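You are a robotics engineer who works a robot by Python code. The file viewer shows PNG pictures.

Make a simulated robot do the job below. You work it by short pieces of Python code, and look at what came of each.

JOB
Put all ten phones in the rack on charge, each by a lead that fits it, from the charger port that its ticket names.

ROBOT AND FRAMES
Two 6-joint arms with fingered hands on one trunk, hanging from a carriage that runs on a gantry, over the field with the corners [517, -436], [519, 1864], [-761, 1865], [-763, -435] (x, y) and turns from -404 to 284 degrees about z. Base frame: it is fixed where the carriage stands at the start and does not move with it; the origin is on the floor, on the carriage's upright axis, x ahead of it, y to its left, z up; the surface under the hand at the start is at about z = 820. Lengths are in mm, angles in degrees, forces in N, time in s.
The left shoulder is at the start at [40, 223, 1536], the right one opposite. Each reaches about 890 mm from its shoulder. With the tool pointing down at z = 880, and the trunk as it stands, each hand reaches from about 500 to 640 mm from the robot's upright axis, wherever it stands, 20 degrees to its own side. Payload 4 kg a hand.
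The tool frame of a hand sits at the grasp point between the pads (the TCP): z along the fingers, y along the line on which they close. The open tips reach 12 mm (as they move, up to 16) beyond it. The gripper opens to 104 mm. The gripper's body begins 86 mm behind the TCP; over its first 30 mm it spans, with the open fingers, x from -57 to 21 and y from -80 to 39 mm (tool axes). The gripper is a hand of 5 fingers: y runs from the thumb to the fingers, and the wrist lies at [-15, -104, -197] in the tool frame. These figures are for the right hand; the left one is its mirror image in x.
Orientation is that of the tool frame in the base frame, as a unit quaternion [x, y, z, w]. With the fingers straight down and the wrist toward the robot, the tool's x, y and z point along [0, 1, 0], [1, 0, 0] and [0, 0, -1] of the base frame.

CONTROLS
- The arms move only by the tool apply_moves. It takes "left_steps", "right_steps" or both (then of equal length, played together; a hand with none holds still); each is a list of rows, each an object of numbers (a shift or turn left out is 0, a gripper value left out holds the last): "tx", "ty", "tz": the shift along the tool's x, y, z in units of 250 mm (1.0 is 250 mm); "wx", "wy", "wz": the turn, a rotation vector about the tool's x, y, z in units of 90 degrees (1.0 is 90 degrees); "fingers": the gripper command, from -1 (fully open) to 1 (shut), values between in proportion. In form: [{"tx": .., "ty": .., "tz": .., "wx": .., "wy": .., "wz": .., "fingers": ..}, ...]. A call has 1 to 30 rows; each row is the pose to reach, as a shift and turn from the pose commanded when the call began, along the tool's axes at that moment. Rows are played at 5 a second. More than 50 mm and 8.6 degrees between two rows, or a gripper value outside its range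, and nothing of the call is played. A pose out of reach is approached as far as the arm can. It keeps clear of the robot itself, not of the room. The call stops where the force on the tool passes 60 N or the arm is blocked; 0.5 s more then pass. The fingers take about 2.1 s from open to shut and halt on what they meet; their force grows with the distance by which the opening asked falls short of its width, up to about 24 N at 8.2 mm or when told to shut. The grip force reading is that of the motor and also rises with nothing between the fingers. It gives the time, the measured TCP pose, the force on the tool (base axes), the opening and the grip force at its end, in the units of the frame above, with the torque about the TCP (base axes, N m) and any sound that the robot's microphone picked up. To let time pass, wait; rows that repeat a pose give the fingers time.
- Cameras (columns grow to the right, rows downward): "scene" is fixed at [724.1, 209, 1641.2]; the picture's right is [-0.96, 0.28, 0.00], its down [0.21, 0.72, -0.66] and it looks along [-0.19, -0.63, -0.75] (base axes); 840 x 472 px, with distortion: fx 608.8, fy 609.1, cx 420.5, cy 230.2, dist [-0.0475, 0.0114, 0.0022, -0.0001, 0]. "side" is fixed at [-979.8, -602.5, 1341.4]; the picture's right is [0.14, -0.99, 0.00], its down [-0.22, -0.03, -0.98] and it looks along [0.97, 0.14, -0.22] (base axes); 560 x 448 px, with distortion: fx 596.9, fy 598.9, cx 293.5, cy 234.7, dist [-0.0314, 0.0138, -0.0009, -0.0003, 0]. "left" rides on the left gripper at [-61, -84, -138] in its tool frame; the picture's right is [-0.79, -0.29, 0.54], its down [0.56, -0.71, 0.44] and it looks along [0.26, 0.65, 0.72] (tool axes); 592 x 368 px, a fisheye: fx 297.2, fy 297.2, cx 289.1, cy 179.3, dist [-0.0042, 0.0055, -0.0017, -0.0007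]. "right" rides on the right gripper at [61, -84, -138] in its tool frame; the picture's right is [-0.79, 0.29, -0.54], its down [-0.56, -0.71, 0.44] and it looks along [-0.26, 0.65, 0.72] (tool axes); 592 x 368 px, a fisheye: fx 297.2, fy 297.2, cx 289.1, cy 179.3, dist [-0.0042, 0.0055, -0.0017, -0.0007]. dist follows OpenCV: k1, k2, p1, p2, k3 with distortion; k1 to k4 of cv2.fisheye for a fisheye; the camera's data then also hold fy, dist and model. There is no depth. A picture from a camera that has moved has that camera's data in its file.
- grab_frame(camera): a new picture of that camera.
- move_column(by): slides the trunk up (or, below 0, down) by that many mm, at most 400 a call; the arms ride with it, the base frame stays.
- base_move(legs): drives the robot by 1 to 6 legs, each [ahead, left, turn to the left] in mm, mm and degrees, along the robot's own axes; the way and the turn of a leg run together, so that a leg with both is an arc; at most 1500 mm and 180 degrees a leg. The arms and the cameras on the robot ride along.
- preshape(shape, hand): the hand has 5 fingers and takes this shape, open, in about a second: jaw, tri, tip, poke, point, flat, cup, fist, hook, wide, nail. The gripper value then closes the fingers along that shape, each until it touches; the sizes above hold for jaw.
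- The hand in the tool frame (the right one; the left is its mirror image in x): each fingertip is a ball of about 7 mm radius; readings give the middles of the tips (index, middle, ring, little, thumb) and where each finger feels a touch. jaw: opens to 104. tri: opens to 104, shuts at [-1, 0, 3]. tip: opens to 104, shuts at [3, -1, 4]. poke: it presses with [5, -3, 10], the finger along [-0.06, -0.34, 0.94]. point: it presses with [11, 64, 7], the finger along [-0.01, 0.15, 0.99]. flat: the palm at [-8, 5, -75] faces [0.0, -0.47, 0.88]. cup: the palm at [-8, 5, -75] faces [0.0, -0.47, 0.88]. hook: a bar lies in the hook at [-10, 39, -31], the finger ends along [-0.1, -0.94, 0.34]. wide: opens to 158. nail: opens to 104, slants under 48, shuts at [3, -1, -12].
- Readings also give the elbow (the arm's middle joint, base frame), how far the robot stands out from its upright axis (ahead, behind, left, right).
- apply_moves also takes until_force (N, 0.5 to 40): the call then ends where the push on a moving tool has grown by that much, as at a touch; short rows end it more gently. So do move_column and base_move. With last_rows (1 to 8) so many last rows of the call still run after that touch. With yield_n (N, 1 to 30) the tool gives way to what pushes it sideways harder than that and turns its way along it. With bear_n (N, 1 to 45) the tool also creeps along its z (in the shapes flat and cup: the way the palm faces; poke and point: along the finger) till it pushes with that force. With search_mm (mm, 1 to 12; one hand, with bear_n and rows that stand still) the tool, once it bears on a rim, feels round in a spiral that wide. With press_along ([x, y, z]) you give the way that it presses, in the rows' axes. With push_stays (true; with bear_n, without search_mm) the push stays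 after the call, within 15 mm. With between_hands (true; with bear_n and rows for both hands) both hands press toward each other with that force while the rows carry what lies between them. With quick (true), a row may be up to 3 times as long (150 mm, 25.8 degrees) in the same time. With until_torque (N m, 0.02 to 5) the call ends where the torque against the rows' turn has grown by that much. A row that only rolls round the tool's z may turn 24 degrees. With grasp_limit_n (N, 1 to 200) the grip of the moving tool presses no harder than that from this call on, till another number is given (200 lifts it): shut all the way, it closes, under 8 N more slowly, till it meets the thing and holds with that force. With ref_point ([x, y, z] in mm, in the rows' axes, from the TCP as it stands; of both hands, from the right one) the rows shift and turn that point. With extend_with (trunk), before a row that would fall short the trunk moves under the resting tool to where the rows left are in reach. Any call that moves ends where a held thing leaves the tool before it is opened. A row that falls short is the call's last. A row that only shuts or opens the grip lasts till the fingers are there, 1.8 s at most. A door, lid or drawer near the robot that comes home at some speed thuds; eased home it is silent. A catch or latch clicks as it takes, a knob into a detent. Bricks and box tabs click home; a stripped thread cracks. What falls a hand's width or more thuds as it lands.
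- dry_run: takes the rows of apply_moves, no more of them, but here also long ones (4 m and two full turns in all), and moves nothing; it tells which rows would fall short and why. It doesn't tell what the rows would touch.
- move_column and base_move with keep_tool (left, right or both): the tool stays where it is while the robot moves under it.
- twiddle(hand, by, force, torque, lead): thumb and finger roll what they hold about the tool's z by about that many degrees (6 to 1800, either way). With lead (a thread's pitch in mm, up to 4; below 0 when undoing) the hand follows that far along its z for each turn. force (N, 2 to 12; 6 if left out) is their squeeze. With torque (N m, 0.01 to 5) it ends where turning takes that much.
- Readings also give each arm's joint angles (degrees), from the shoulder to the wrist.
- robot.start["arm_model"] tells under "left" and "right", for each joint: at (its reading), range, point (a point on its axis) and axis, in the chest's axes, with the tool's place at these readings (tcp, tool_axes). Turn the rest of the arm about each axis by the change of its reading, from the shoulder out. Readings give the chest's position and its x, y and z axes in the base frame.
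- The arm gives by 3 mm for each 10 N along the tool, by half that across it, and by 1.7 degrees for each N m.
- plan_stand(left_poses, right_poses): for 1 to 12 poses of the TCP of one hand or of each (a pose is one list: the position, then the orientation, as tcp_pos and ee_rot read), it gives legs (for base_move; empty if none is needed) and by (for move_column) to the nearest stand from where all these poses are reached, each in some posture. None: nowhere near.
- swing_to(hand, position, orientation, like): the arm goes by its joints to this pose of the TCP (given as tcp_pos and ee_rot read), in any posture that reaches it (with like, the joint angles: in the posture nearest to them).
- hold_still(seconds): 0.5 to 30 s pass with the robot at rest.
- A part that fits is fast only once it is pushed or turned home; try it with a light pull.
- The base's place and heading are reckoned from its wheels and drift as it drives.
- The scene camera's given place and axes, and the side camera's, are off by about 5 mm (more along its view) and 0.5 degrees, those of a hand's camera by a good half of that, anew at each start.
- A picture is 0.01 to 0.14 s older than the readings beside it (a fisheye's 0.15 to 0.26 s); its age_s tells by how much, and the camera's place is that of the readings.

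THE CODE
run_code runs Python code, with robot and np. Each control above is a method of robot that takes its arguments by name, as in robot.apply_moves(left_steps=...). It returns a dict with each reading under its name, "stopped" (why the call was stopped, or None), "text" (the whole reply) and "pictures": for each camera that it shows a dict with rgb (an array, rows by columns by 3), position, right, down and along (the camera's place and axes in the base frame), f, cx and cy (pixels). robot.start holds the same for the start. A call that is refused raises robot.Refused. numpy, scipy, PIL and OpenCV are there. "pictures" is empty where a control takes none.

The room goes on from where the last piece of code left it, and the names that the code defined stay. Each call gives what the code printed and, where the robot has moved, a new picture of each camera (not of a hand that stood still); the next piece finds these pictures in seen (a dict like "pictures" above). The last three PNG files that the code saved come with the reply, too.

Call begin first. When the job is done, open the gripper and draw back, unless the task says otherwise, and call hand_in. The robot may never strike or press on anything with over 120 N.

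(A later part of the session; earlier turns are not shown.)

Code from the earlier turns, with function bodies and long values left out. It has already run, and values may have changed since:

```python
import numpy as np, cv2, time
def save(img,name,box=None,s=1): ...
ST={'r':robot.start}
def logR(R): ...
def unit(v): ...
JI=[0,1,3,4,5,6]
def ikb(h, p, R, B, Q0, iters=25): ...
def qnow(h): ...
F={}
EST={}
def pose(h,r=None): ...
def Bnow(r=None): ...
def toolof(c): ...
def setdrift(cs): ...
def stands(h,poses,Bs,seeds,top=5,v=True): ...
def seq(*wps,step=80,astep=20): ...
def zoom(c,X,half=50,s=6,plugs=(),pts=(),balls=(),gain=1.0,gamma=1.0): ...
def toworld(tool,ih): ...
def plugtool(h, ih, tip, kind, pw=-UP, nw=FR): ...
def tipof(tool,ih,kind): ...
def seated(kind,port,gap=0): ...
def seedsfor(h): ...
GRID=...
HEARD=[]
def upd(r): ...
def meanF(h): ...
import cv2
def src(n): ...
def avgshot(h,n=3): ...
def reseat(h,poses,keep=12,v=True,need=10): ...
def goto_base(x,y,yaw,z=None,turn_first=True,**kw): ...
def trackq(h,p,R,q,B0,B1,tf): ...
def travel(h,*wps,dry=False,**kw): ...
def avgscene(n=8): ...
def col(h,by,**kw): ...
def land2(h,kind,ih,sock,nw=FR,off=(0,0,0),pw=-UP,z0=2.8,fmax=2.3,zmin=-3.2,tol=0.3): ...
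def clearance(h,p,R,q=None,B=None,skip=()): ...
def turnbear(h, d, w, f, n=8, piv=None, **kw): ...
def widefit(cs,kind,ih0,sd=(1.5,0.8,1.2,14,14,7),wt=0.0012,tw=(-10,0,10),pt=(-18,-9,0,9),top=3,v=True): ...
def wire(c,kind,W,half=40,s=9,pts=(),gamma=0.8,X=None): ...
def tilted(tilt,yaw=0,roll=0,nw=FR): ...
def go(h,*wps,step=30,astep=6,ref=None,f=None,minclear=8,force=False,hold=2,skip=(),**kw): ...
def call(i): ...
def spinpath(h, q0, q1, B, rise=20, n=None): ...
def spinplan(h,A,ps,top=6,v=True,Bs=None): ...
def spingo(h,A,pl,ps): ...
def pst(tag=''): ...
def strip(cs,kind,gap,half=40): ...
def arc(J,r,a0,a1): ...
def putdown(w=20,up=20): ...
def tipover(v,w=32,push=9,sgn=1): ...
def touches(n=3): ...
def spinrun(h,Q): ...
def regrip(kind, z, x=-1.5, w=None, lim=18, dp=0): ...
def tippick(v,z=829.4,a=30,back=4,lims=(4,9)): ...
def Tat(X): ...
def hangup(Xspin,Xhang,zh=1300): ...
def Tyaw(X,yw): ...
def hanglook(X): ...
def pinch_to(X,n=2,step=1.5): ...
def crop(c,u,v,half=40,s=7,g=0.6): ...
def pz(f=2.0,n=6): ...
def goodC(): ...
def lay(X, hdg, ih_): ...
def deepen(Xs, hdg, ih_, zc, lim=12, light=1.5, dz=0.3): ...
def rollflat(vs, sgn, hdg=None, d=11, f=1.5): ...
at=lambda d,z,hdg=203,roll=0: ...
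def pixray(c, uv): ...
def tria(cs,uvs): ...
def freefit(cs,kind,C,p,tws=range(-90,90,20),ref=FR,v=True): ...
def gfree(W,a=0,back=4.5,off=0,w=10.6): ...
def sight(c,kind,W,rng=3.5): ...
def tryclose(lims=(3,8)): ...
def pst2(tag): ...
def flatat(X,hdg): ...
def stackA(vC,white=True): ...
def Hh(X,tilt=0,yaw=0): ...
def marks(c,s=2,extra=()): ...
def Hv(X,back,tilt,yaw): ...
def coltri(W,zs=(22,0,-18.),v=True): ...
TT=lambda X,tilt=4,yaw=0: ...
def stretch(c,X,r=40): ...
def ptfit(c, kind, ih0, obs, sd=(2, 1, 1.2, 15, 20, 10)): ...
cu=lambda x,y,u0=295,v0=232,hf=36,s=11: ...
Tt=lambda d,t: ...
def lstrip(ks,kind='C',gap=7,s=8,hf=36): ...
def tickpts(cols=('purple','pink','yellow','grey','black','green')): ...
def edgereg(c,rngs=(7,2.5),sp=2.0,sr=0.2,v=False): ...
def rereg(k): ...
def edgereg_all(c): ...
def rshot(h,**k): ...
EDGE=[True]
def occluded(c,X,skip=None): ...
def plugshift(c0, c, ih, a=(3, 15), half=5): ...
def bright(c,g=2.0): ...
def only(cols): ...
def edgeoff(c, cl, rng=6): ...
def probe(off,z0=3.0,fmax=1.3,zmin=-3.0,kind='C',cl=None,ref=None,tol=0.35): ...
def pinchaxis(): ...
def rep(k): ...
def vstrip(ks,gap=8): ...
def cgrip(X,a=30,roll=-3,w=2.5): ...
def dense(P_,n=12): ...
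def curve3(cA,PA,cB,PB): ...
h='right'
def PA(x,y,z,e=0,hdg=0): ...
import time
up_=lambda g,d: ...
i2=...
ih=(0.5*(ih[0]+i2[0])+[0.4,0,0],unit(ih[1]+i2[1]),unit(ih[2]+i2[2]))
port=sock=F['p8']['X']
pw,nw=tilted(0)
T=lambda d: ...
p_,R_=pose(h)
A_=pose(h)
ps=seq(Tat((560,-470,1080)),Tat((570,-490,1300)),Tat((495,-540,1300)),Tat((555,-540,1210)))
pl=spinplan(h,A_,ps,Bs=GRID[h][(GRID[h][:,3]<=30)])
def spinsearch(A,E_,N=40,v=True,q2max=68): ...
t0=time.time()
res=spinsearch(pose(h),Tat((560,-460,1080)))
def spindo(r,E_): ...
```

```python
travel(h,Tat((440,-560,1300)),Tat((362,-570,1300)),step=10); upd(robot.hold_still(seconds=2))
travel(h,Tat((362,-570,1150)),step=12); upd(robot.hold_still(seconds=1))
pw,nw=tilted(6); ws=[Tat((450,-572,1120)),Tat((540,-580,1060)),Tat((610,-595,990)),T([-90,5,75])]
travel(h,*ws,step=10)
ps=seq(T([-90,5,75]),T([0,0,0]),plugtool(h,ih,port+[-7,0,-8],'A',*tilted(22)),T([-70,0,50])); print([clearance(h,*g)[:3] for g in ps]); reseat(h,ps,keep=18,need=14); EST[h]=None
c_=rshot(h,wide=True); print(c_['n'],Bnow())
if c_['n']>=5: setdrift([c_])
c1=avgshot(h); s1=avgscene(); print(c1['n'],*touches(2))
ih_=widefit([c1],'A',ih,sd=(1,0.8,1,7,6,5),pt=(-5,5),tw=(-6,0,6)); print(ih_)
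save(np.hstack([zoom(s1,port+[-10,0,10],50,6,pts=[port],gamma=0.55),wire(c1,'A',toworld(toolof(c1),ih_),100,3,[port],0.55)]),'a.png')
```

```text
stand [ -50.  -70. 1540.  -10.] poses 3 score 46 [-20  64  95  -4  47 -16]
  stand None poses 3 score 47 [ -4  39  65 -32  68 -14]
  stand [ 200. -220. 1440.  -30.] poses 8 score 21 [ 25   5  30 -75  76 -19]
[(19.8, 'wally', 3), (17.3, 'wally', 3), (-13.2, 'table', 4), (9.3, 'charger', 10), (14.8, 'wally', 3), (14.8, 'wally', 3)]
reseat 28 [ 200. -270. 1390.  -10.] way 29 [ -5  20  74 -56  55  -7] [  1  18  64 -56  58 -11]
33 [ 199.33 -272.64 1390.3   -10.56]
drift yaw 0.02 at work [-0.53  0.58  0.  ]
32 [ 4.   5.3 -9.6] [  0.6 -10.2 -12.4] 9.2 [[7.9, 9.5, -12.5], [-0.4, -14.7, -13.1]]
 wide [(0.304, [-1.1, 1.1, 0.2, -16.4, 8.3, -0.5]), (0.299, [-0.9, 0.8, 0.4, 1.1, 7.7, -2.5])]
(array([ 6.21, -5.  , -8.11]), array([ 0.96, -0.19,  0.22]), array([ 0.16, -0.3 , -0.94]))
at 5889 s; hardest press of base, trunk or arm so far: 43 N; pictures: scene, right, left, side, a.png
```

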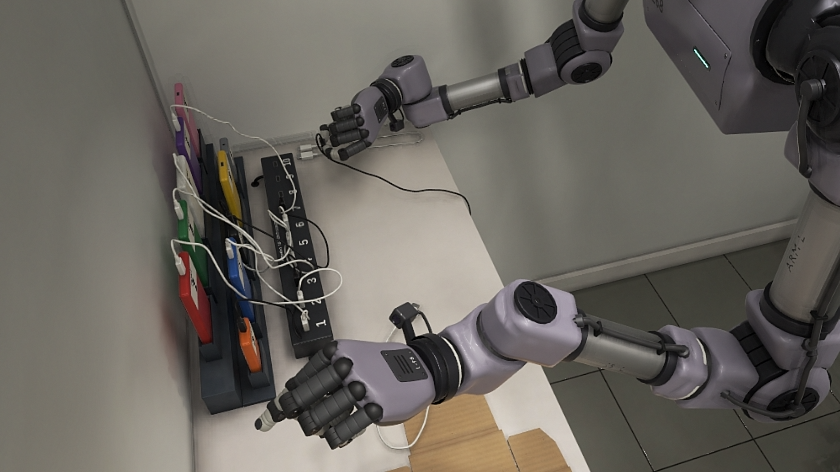

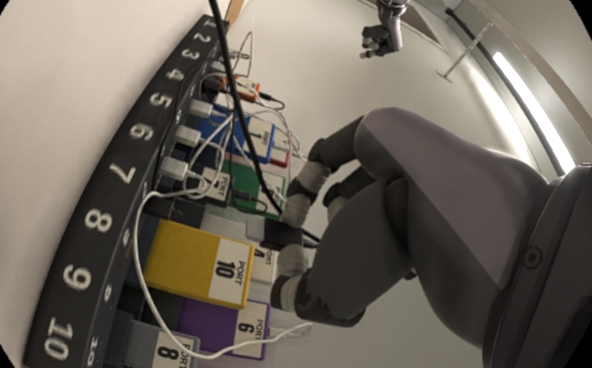

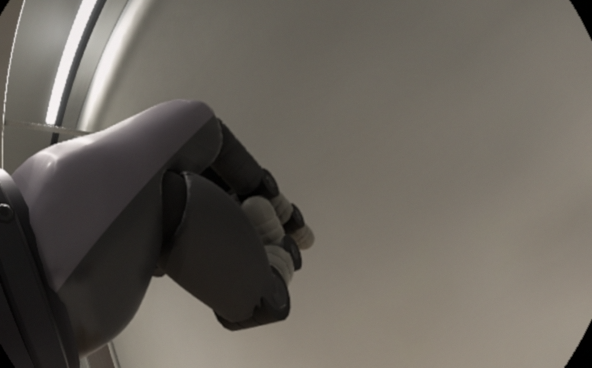

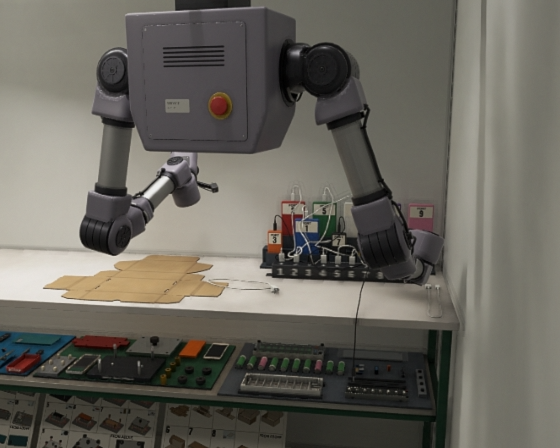

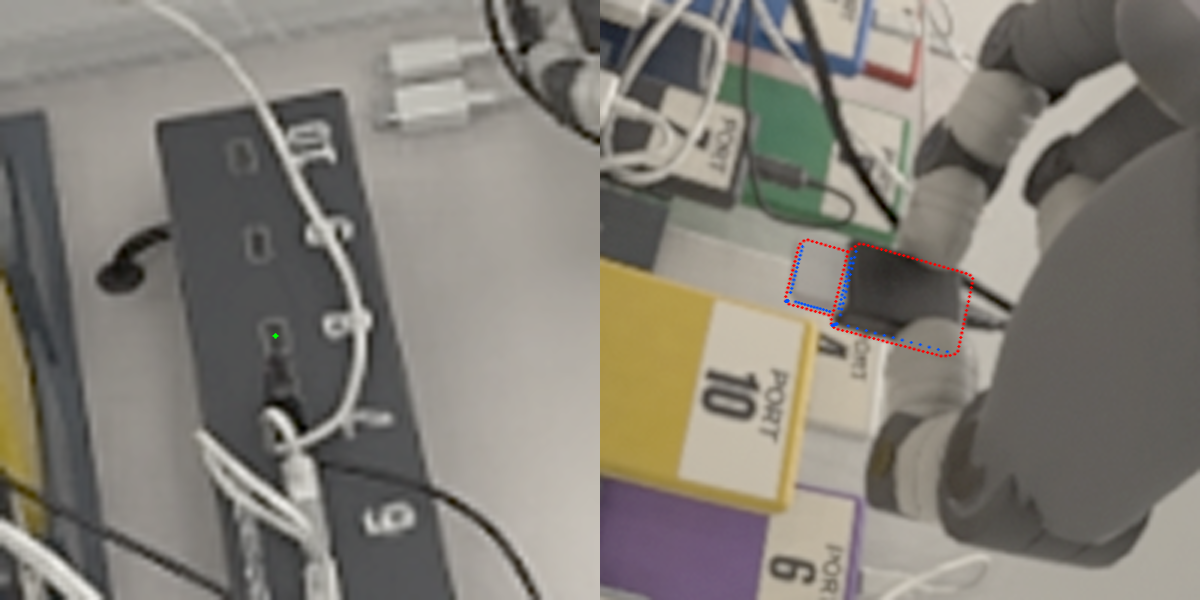

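```python
i3=widefit([c1],'A',ih,sd=(1,0.8,1,3,7,5),pt=(0,8),tw=(0,)); print(i3); ih=i3; pw,nw=tilted(9); print([clearance(h,*T(d))[:3] for d in ([0,0,14],[0,0,0],[0,0,-3])])
go(h,T([-30,0,75]),T([2,-2,50]),step=12,minclear=-8); c0=rshot(h); r=go(h,T([0,-2,14]),step=5,minclear=-8,until_force=3); c1=avgshot(h); s1=avgscene(); print(r['stopped'],c1['n'],meanF(h),*touches(2))
ih_=widefit([c1],'A',ih,sd=(1,0.8,1,5,5,5),pt=(-4,4),tw=(-6,0,6)); print(ih_)
save(np.hstack([zoom(s1,port+[0,0,20],50,6,pts=[port],gamma=0.7),wire(c1,'A',toworld(toolof(c1),ih_),60,5,[port],0.55,X=port+[0,0,20])]),'a.png')
```

```text
wide [(0.3, [-1.1, 0.8, 0.2, 0.2, 7.7, -2.6]), (0.29, [-0.3, 0.6, -0.1, 0.4, 1.5, 0.3])]
(array([ 6.27, -4.64, -8.08]), array([ 0.96, -0.17,  0.21]), array([ 0.21, -0.02, -0.98]))
[(15.9, 'wally', 3), (15.9, 'wally', 3), (14.6, 'table', 4)]
None 6 [-0.13 -0.03  0.01] [  3.7   5.8 -10.4] [  1.4 -10.  -13.2] 9.2 [[7.9, 9.5, -12.5], [-0.4, -14.7, -13.1]]
 wide [(0.262, [-0.2, -0.8, 0.3, -2.9, 1.3, 2.6]), (0.261, [-0.0, -0.3, 0.9, -3.8, 0.9, 1.8])]
(array([ 6.2, -4. , -8.3]), array([ 0.95, -0.22,  0.24]), array([ 0.22, -0.08, -0.97]))
at 5896 s; hardest press of base, trunk or arm so far: 43 N; pictures: scene, right, side, a.png
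```

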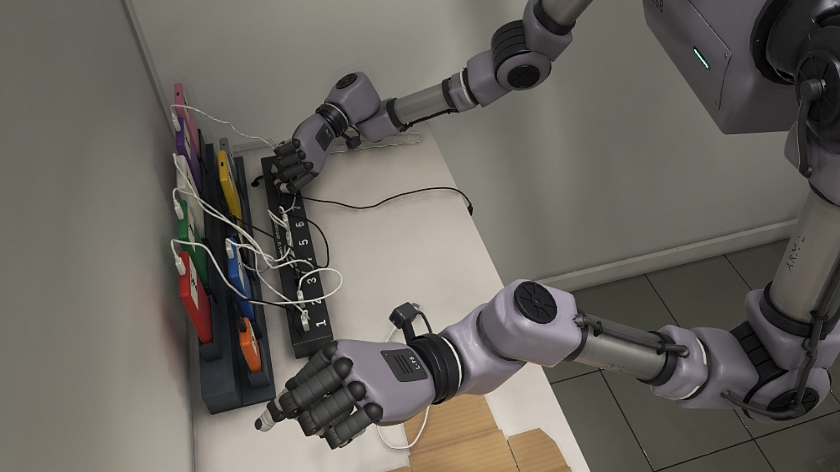

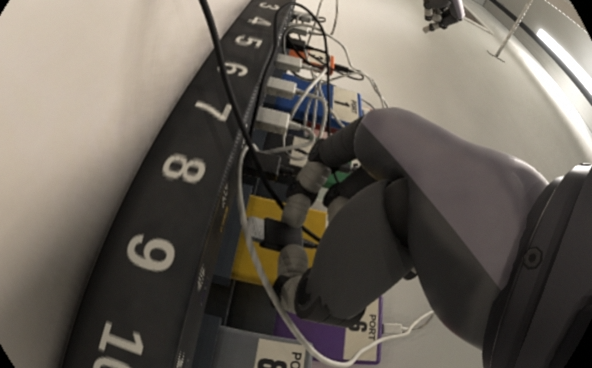

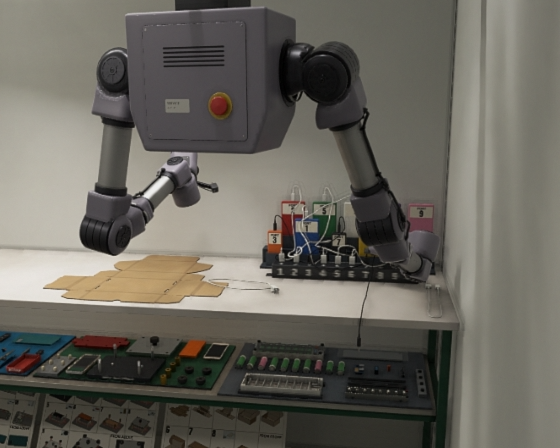

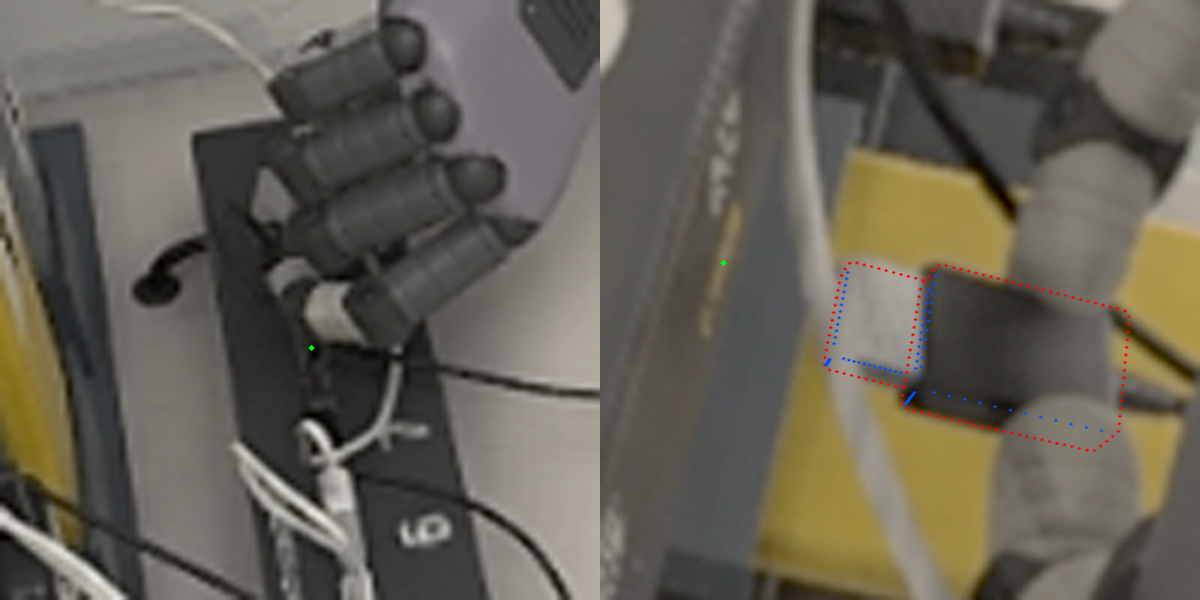

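```python
ih=ih_; EDGE[0]=False; ks=[]
c,e,d,tot=land2(h,'A',ih,port,nw,pw=pw,off=(0.3,0,0),z0=2.5,zmin=-4,fmax=2.0,tol=0.35); k=pst('landed'); ks.append(k); s1=avgscene()
save(np.hstack([wire(k,'A',seated('A',port,7.7)[1:],45,7,[port],0.55),wire(k,'A',toworld(toolof(k),ih),45,7,[port],0.55)]),'a.png')
```

```text
land [0.3 0. ] 3 [([1.2, -0.6, 1.5], [-0.3, -1.4, 3.9])] d 2.5
landed pinch [ 2.  -0.1 26.2] F [-0.4 -1.2  4.3] yaw 4.9 roll -6.4 pitch 22 w 8.7 n 12
at 5904 s; hardest press of base, trunk or arm so far: 43 N; pictures: scene, right, left, side, a.png
```

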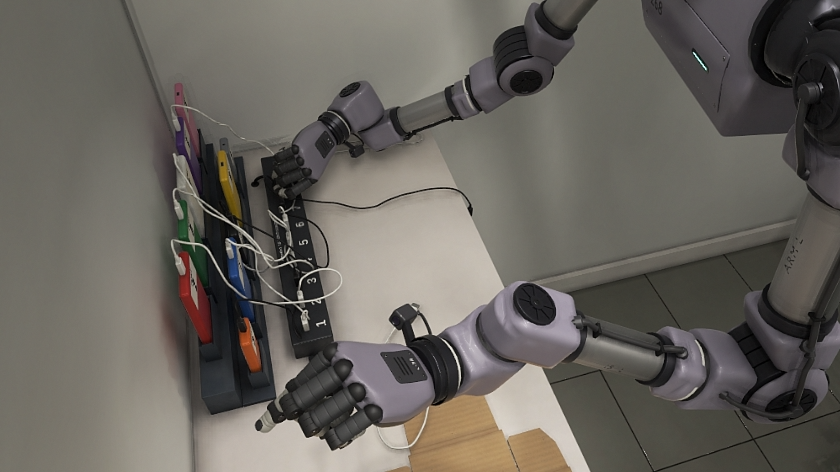

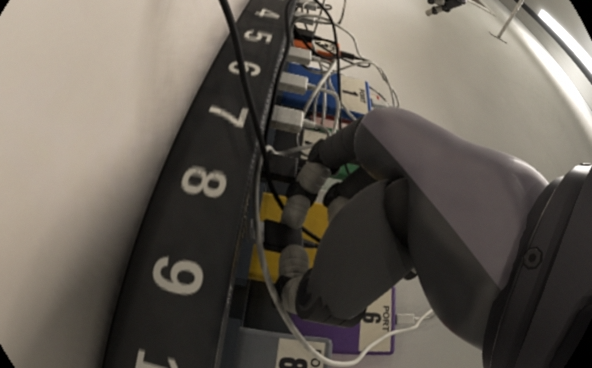

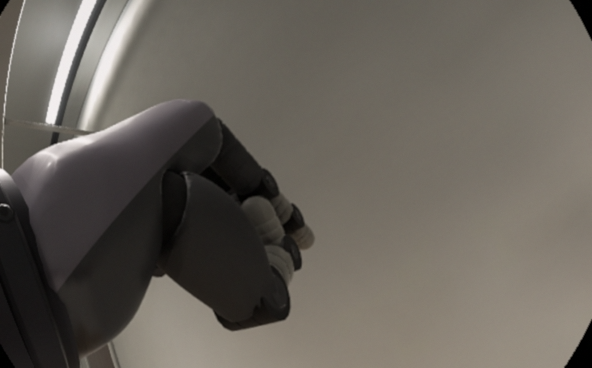

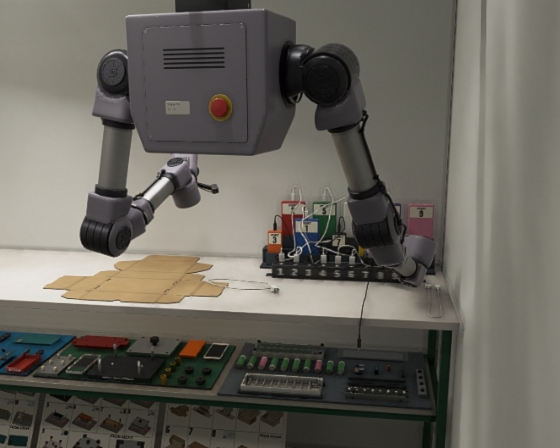

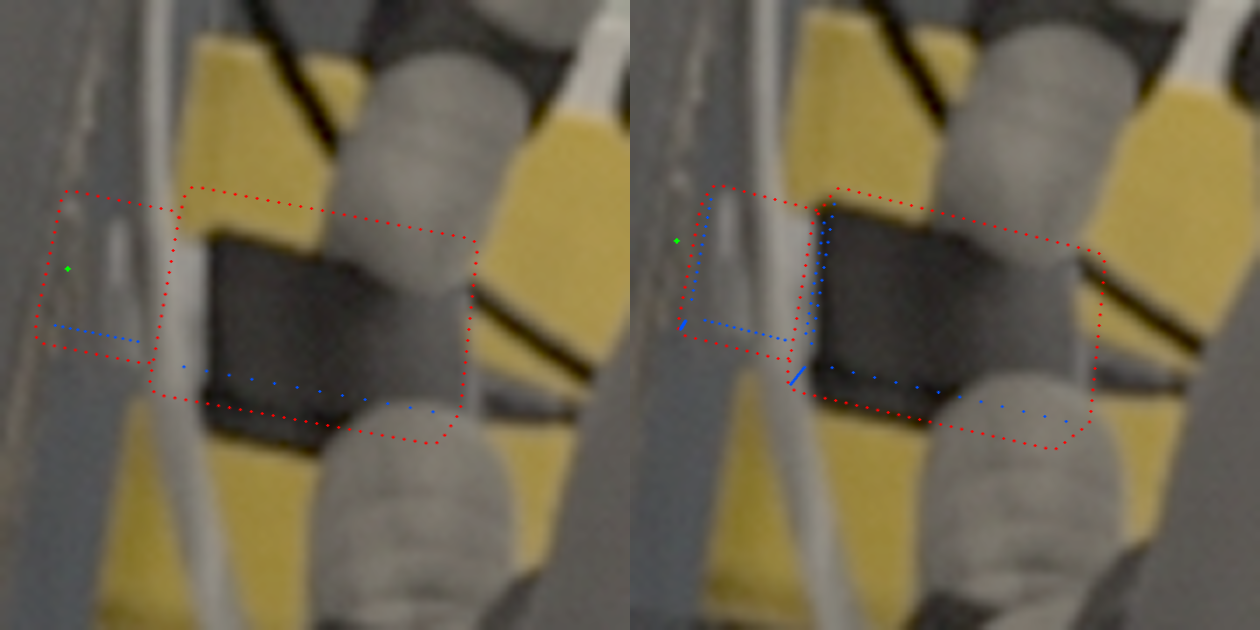

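```python
k0=avgshot(h,5); print(ST['r'].get(h+'_touch'),ST['r'].get(h+'_torque'),[l for l in ST['r']['text'].split('\n') if 'torque' in l]); col(h,4); k1=avgshot(h,5); print(meanF(h)); col(h,14); k2=avgshot(h,5); print(meanF(h),np.round(tipof(toolof(k2),ih,'A')-port,1),*touches(2))
save(np.hstack([zoom(k,port+[0,8,14],60,5,pts=[port,F['p7']['X'],port+[0,6,0],port+[0,-6,0]],gamma=0.5) for k in (k0,k1,k2)]),'a.png')
```

```text
[[5.0, 5.0, -10.3], None, None, None, [-0.2, -10.8, -12.0]] None []
[-0.17  0.29 -0.16]
[-0.27 -0.06 -0.06] [ 0.6 -0.1 17.6] [  5.    5.  -10.4] [  0.2 -10.2 -12.2] 8.3 [[6.8, 8.8, -10.7], [-0.4, -14.7, -13.1]]
at 5909 s; hardest press of base, trunk or arm so far: 43 N; pictures: scene, right, left, side, a.png
```

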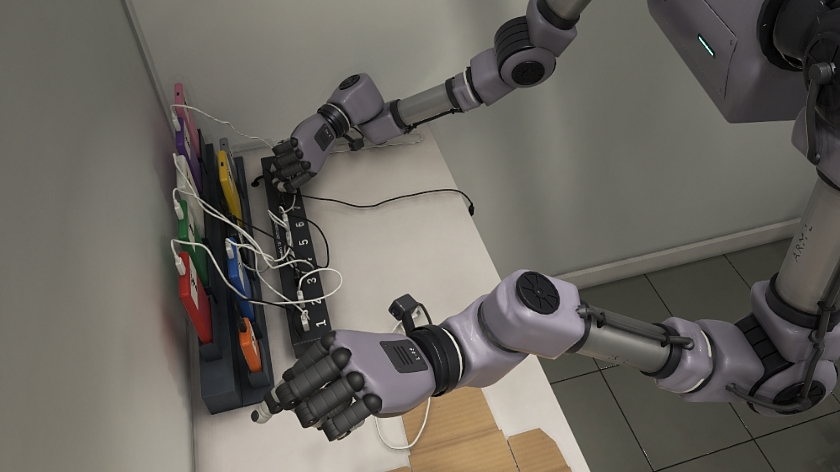

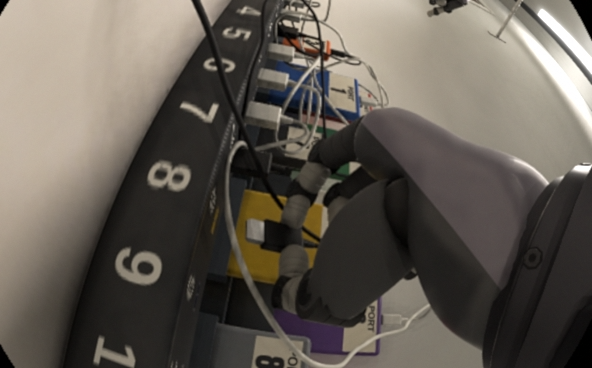

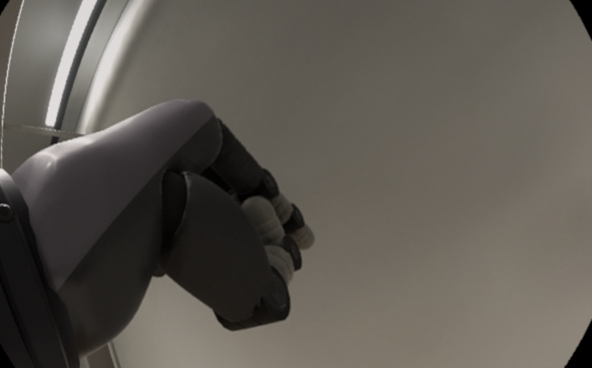

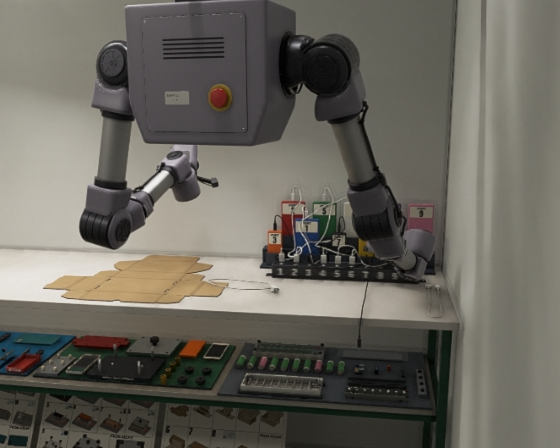

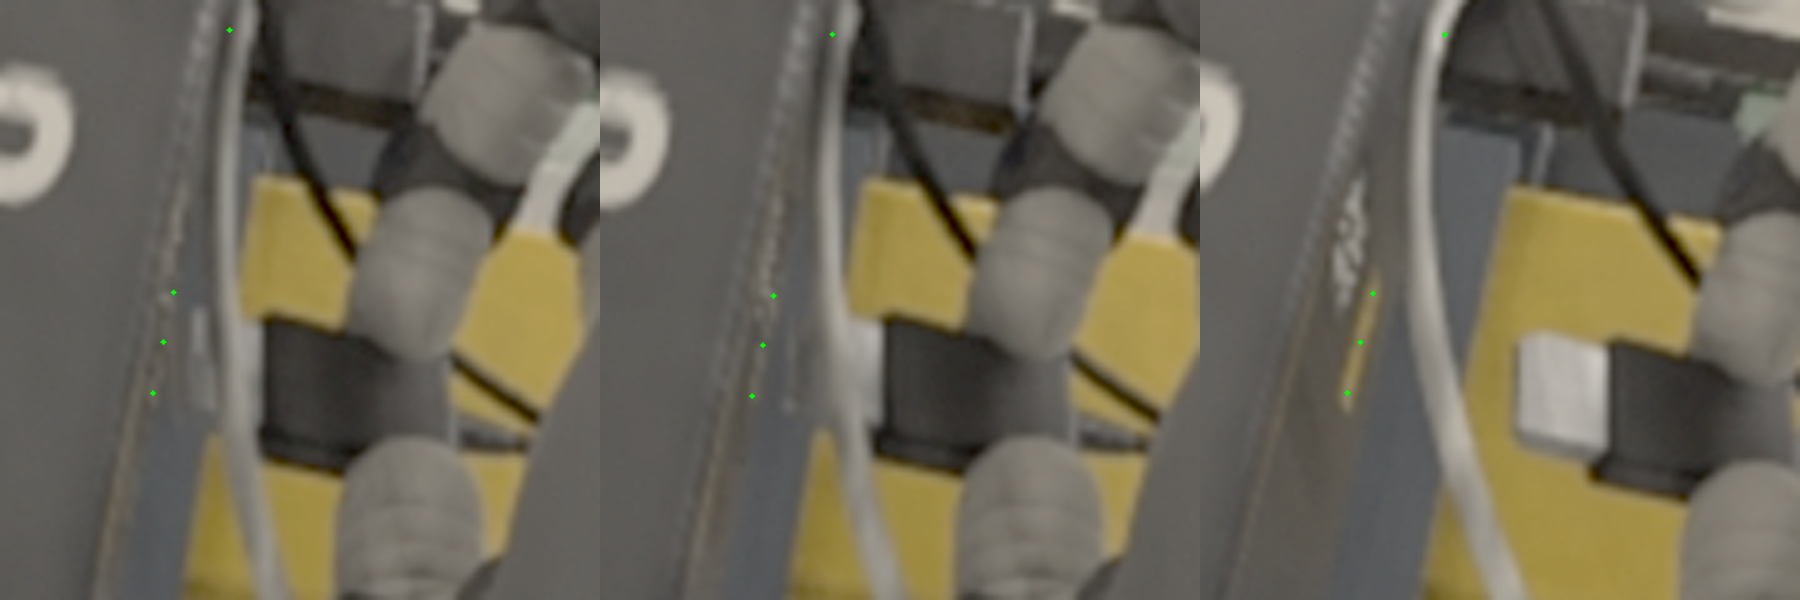

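```python
ih_=widefit([k2],'A',ih,sd=(1,0.8,1,5,5,6),pt=(-4,4),tw=(-4,4)); print(ih_); im0=wire(k2,'A',toworld(toolof(k2),ih_),45,7,[port],0.55)
n_=np.array([ih_[2][0],0.06,ih_[2][2]]); ih=(ih_[0],ih_[1],unit(n_-ih_[1]*(ih_[1]@n_))); pw,nw=tilted(7,0,5); print(ih,[clearance(h,*T(d))[:3] for d in ([0,0,0],[0,0,-3])],np.round(logR(T([0,0,0])[1]@pose(h)[1].T),1))
go(h,T([0,0,9]),step=4,astep=3,minclear=-8)
c,e,d,tot=land2(h,'A',ih,port,nw,pw=pw,off=(0.3,0,0),z0=2.8,zmin=-4,fmax=2.0,tol=0.35); k=pst('landed')
save(np.hstack([im0,wire(k,'A',toworld(toolof(k),ih),60,5,[port],0.55,X=port+[0,8,14]).__class__ and cv2.resize(wire(k,'A',toworld(toolof(k),ih),60,5,[port],0.55,X=port+[0,8,14]),(630,630))]),'a.png')
```

```text
wide [(0.316, [0.0, 0.3, -0.1, 1.2, 0.8, 1.9]), (0.31, [0.1, 0.4, 0.1, 0.8, 0.3, 2.3])]
(array([ 6.08, -4.46, -8.14]), array([ 0.94, -0.25,  0.25]), array([ 0.24, -0.06, -0.97]))
(array([ 6.08, -4.46, -8.14]), array([ 0.94, -0.25,  0.25]), array([ 0.27,  0.05, -0.96])) [(-7.3, 'wally', 3), (-7.3, 'wally', 3)] [ 8.2 -0.9  6.7]
 land [0.3 0. ] 14 [([0.9, -0.6, -0.2], [0.4, -0.1, 2.8])] d 0.0
landed pinch [ 0.6 -2.6 25.4] F [0.4 0.4 3.2] yaw -0.5 roll -2.0 pitch 21 w 8.2 n 5
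at 5934 s; hardest press of base, trunk or arm so far: 43 N; pictures: scene, right, left, side, a.png
```

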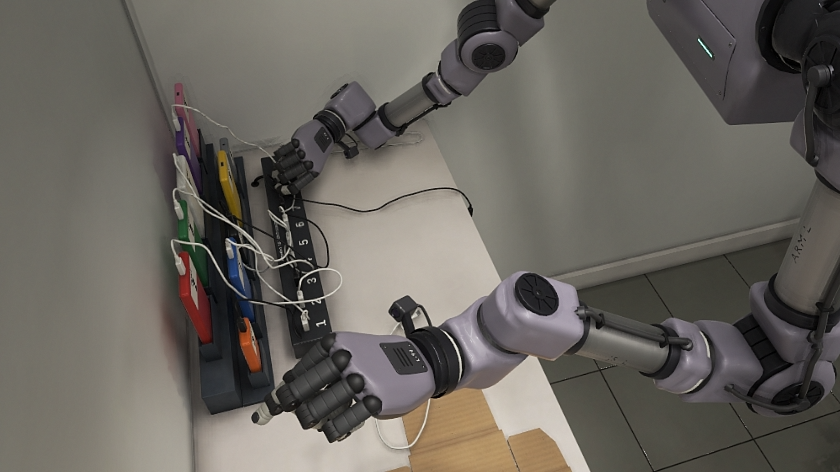

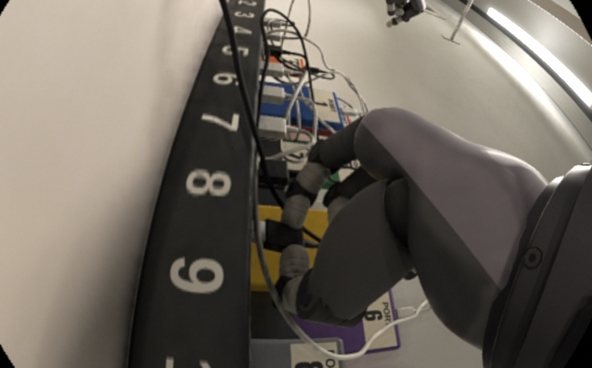

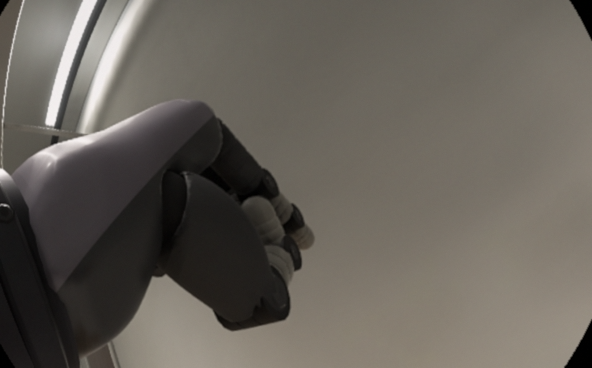

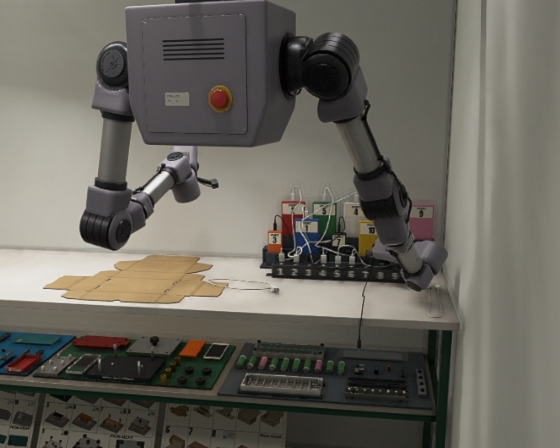

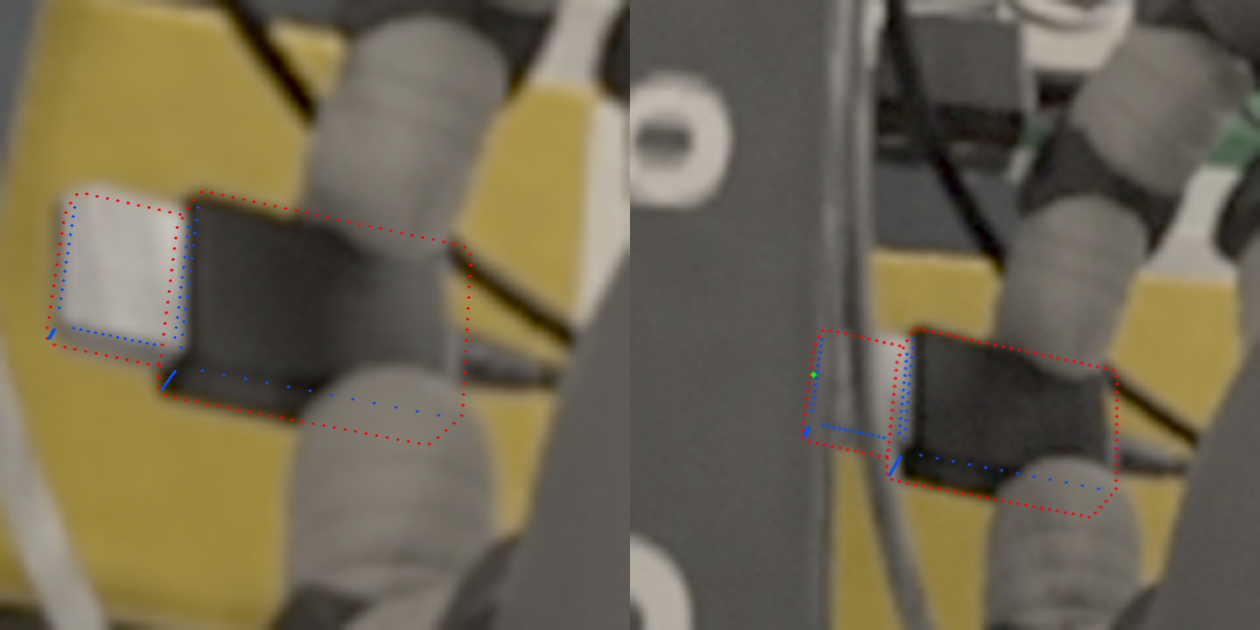

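```python
col(h,3.5); pw,nw=tilted(7,-2,3); print([clearance(h,*T(d))[:3] for d in ([0,0,0],[0,0,-3])]); ks=[]
for off in ((0,0.8,0),(-1.2,0.3,0),(1.2,1.2,0)):
    c,e,d,tot=land2(h,'A',ih,port,nw,pw=pw,off=off,z0=2.8,zmin=-4,fmax=2.0,tol=0.4); k=pst('landed'); ks.append(k)
    if d<-1.3: break
    col(h,-tot)
save(np.hstack([wire(k,'A',seated('A',port,7.7)[1:],60,5,[port],0.55,X=port+[0,8,14]) for k in ks]),'a.png')
```

```text
[(0.4, 'wally', 3), (0.4, 'wally', 3)]
 land [0.  0.8] 1 [([0.4, 0.9, 0.2], [0.4, -0.2, 1.5]), ([0.6, 0.6, -0.2], [0.8, 0.2, 3.3])] d 0.4
landed pinch [ 0.5 -0.6 25.2] F [ 0.5 -0.1  3.2] yaw -0.0 roll -2.5 pitch 21 w 8.1 n 7
 land [-1.2  0.3] 8 [([-0.6, 0.2, 0.5], [0.2, 0.1, 0.9]), ([-0.3, 0.1, 0.0], [0.5, -0.1, 2.6])] d 0.1
landed pinch [-0.5 -1.4 25.6] F [0.7 0.  2.4] yaw 1.3 roll -3.5 pitch 21 w 8.1 n 6
 land [1.2 1.2] 5 [([1.4, 1.4, 0.3], [0.7, 0.0, -0.1]), ([1.8, 1.3, -0.3], [0.8, -0.2, 2.0]), ([2.2, 1.3, -0.9], [0.8, 0.2, 2.2])] d -1.1
landed pinch [ 2.  -0.  24.7] F [0.4 0.6 2. ] yaw 1.3 roll -4.0 pitch 21 w 8.1 n 6
at 5971 s; hardest press of base, trunk or arm so far: 43 N; pictures: scene, right, left, side, a.png
```

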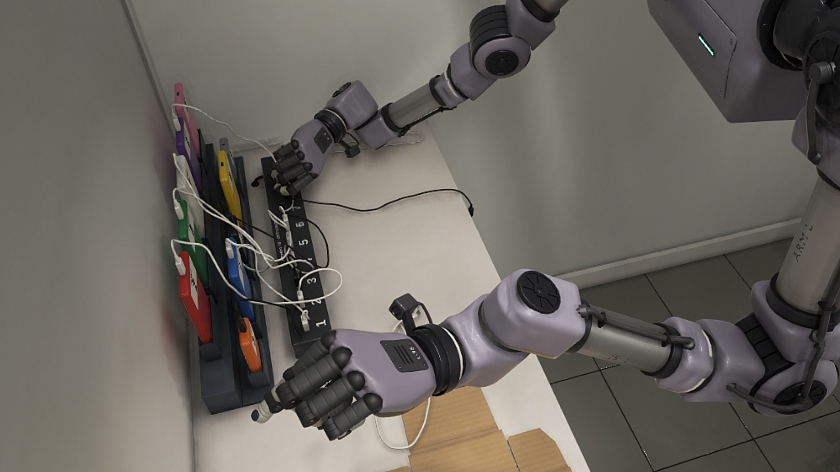

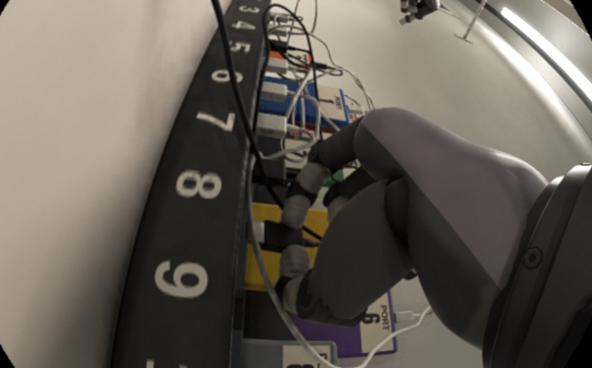

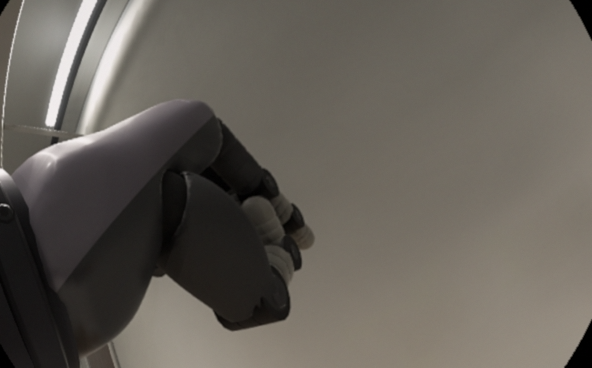

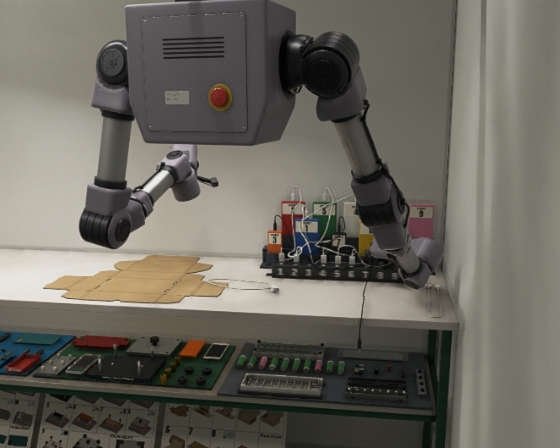

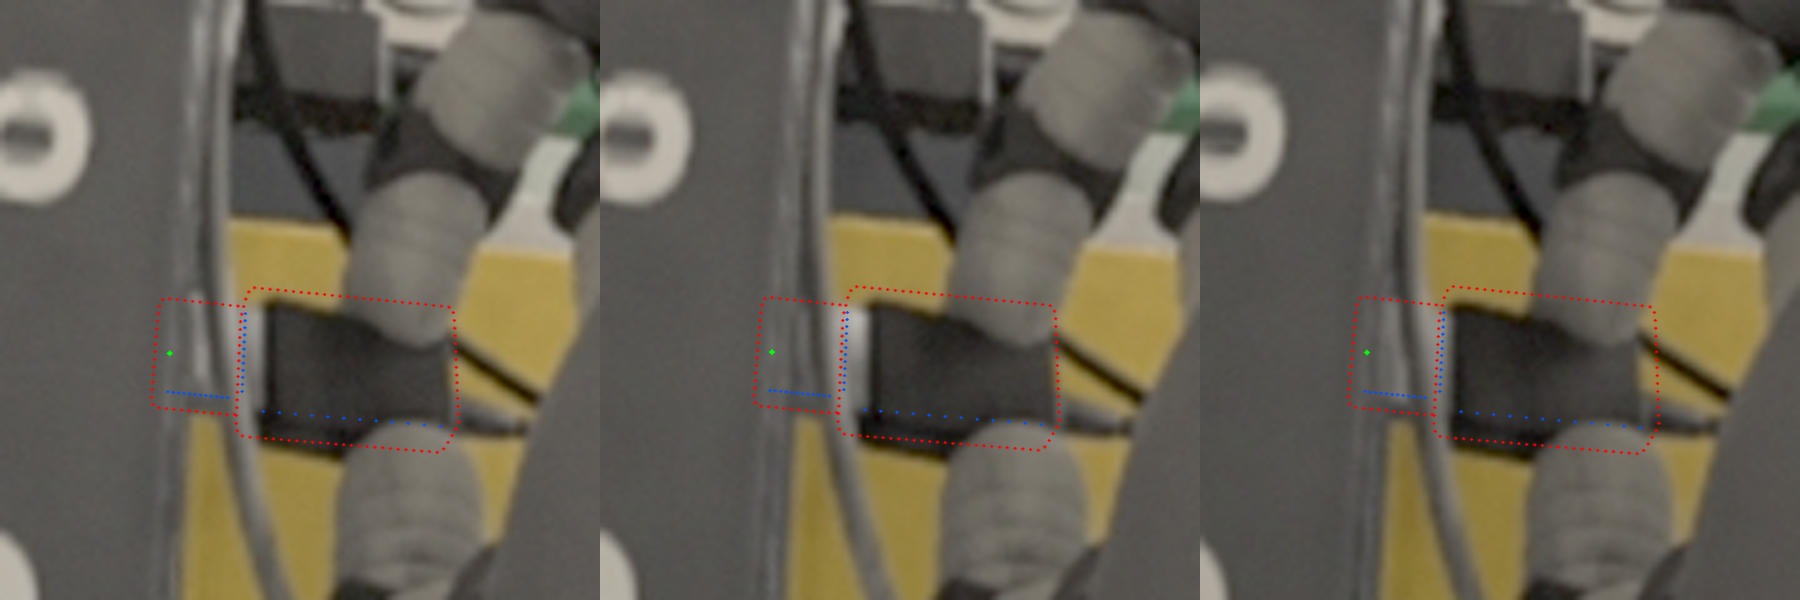

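```python
for n in ['turnbear','wiggle','regrip','drive','release','pst','land2','tilted']:
    print(src(n)); print('-----')
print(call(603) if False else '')
```

```text
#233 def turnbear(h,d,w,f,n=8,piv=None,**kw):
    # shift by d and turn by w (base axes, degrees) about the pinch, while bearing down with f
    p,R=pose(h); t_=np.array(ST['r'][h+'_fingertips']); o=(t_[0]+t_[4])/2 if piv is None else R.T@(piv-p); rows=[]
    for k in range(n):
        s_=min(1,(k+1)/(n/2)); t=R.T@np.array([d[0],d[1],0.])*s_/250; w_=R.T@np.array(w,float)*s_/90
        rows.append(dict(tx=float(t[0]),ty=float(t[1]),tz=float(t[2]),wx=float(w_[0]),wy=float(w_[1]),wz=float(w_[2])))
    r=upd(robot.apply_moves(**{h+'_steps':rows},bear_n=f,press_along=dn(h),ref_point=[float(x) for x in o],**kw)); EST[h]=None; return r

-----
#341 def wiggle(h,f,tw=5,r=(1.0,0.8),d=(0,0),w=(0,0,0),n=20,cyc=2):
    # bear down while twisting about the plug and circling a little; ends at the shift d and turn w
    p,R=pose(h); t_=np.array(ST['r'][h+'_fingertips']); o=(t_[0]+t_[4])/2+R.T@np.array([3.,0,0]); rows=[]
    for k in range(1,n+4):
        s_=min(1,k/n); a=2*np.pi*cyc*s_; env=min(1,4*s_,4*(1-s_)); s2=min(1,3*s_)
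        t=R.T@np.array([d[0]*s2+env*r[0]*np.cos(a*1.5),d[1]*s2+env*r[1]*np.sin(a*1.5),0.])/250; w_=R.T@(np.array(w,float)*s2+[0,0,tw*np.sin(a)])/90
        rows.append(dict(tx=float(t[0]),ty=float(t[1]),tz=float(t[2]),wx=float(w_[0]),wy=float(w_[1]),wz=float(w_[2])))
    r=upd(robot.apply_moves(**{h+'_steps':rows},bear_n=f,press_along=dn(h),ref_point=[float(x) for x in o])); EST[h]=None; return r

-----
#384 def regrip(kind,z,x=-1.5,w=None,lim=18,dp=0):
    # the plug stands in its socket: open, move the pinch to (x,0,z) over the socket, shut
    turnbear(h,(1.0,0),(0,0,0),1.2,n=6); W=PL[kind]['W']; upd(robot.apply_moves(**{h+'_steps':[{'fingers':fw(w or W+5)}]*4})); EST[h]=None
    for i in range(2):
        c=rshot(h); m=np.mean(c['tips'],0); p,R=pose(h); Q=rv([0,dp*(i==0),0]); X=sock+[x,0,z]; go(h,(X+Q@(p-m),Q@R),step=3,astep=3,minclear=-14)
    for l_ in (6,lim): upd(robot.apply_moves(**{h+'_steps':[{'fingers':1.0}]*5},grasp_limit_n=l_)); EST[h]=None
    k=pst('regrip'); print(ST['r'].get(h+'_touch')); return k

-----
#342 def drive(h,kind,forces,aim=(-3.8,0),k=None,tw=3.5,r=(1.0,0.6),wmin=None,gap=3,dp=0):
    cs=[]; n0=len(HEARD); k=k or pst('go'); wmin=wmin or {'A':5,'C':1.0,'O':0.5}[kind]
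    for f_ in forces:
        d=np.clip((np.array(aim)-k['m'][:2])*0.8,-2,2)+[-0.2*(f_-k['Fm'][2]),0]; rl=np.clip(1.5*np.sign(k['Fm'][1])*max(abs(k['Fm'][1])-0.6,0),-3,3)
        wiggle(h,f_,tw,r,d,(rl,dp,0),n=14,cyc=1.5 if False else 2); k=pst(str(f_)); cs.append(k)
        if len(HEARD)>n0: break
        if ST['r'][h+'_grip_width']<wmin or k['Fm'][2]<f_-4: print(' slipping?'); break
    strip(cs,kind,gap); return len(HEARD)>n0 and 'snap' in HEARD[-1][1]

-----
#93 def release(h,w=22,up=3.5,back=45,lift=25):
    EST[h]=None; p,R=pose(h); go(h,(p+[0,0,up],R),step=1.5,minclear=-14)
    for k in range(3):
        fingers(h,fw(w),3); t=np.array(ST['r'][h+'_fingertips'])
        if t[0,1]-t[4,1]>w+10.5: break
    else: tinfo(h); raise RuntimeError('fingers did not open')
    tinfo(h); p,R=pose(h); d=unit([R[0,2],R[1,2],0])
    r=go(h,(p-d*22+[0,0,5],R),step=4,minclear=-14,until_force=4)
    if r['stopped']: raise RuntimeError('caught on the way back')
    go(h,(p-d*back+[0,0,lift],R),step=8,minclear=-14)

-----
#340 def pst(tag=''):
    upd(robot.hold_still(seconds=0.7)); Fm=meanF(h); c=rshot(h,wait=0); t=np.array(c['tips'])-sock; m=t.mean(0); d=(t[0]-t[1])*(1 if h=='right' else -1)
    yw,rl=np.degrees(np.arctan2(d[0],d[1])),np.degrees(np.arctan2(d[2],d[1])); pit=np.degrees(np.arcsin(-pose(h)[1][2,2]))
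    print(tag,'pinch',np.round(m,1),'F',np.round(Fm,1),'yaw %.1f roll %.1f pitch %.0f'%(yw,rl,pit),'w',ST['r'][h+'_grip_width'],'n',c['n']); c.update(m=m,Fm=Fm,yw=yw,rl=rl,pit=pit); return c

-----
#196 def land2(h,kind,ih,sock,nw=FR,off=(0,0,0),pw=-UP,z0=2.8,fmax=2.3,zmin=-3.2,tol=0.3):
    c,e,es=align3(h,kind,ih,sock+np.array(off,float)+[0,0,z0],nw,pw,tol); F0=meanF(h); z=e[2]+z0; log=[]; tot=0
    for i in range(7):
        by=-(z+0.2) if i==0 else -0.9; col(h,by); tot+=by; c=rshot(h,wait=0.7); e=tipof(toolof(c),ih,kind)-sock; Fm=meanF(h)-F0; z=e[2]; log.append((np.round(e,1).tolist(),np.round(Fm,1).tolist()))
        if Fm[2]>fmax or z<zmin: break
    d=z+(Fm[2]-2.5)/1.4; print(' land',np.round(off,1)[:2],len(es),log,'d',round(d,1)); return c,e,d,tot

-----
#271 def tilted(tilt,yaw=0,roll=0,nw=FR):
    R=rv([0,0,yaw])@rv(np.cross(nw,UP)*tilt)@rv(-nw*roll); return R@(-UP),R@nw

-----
at 5971 s; hardest press of base, trunk or arm so far: 43 N; pictures: none, as the robot has not moved
```

```python
n0=len(HEARD); cs=[]
k=pst('0'); cs.append(k)
turnbear(h,(-3,-0.3),(2,0,0),4); k=pst('1'); cs.append(k)
turnbear(h,(-2,0),(0,0,0),4.5); k=pst('2'); cs.append(k)
print(touches(h) if False else ST['r'].get(h+'_touch'))
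strip(cs,'A',8)
```

```text
0 pinch [ 1.8  0.2 28.8] F [-0.3  0.1 -0. ] yaw 1.3 roll -3.9 pitch 21 w 8.1 n 8
1 pinch [-0.2 -0.3 25. ] F [0.9 0.1 4.1] yaw 0.8 roll -3.1 pitch 21 w 8.0 n 6
2 pinch [-1.7 -0.1 25.1] F [ 0.9 -0.7  4.3] yaw 0.8 roll -3.1 pitch 21 w 8.0 n 6
[[4.5, 5.0, -10.9], None, None, None, [-1.0, -9.7, -13.1]]
at 5977 s; hardest press of base, trunk or arm so far: 43 N; pictures: scene, right, side, a.png
```

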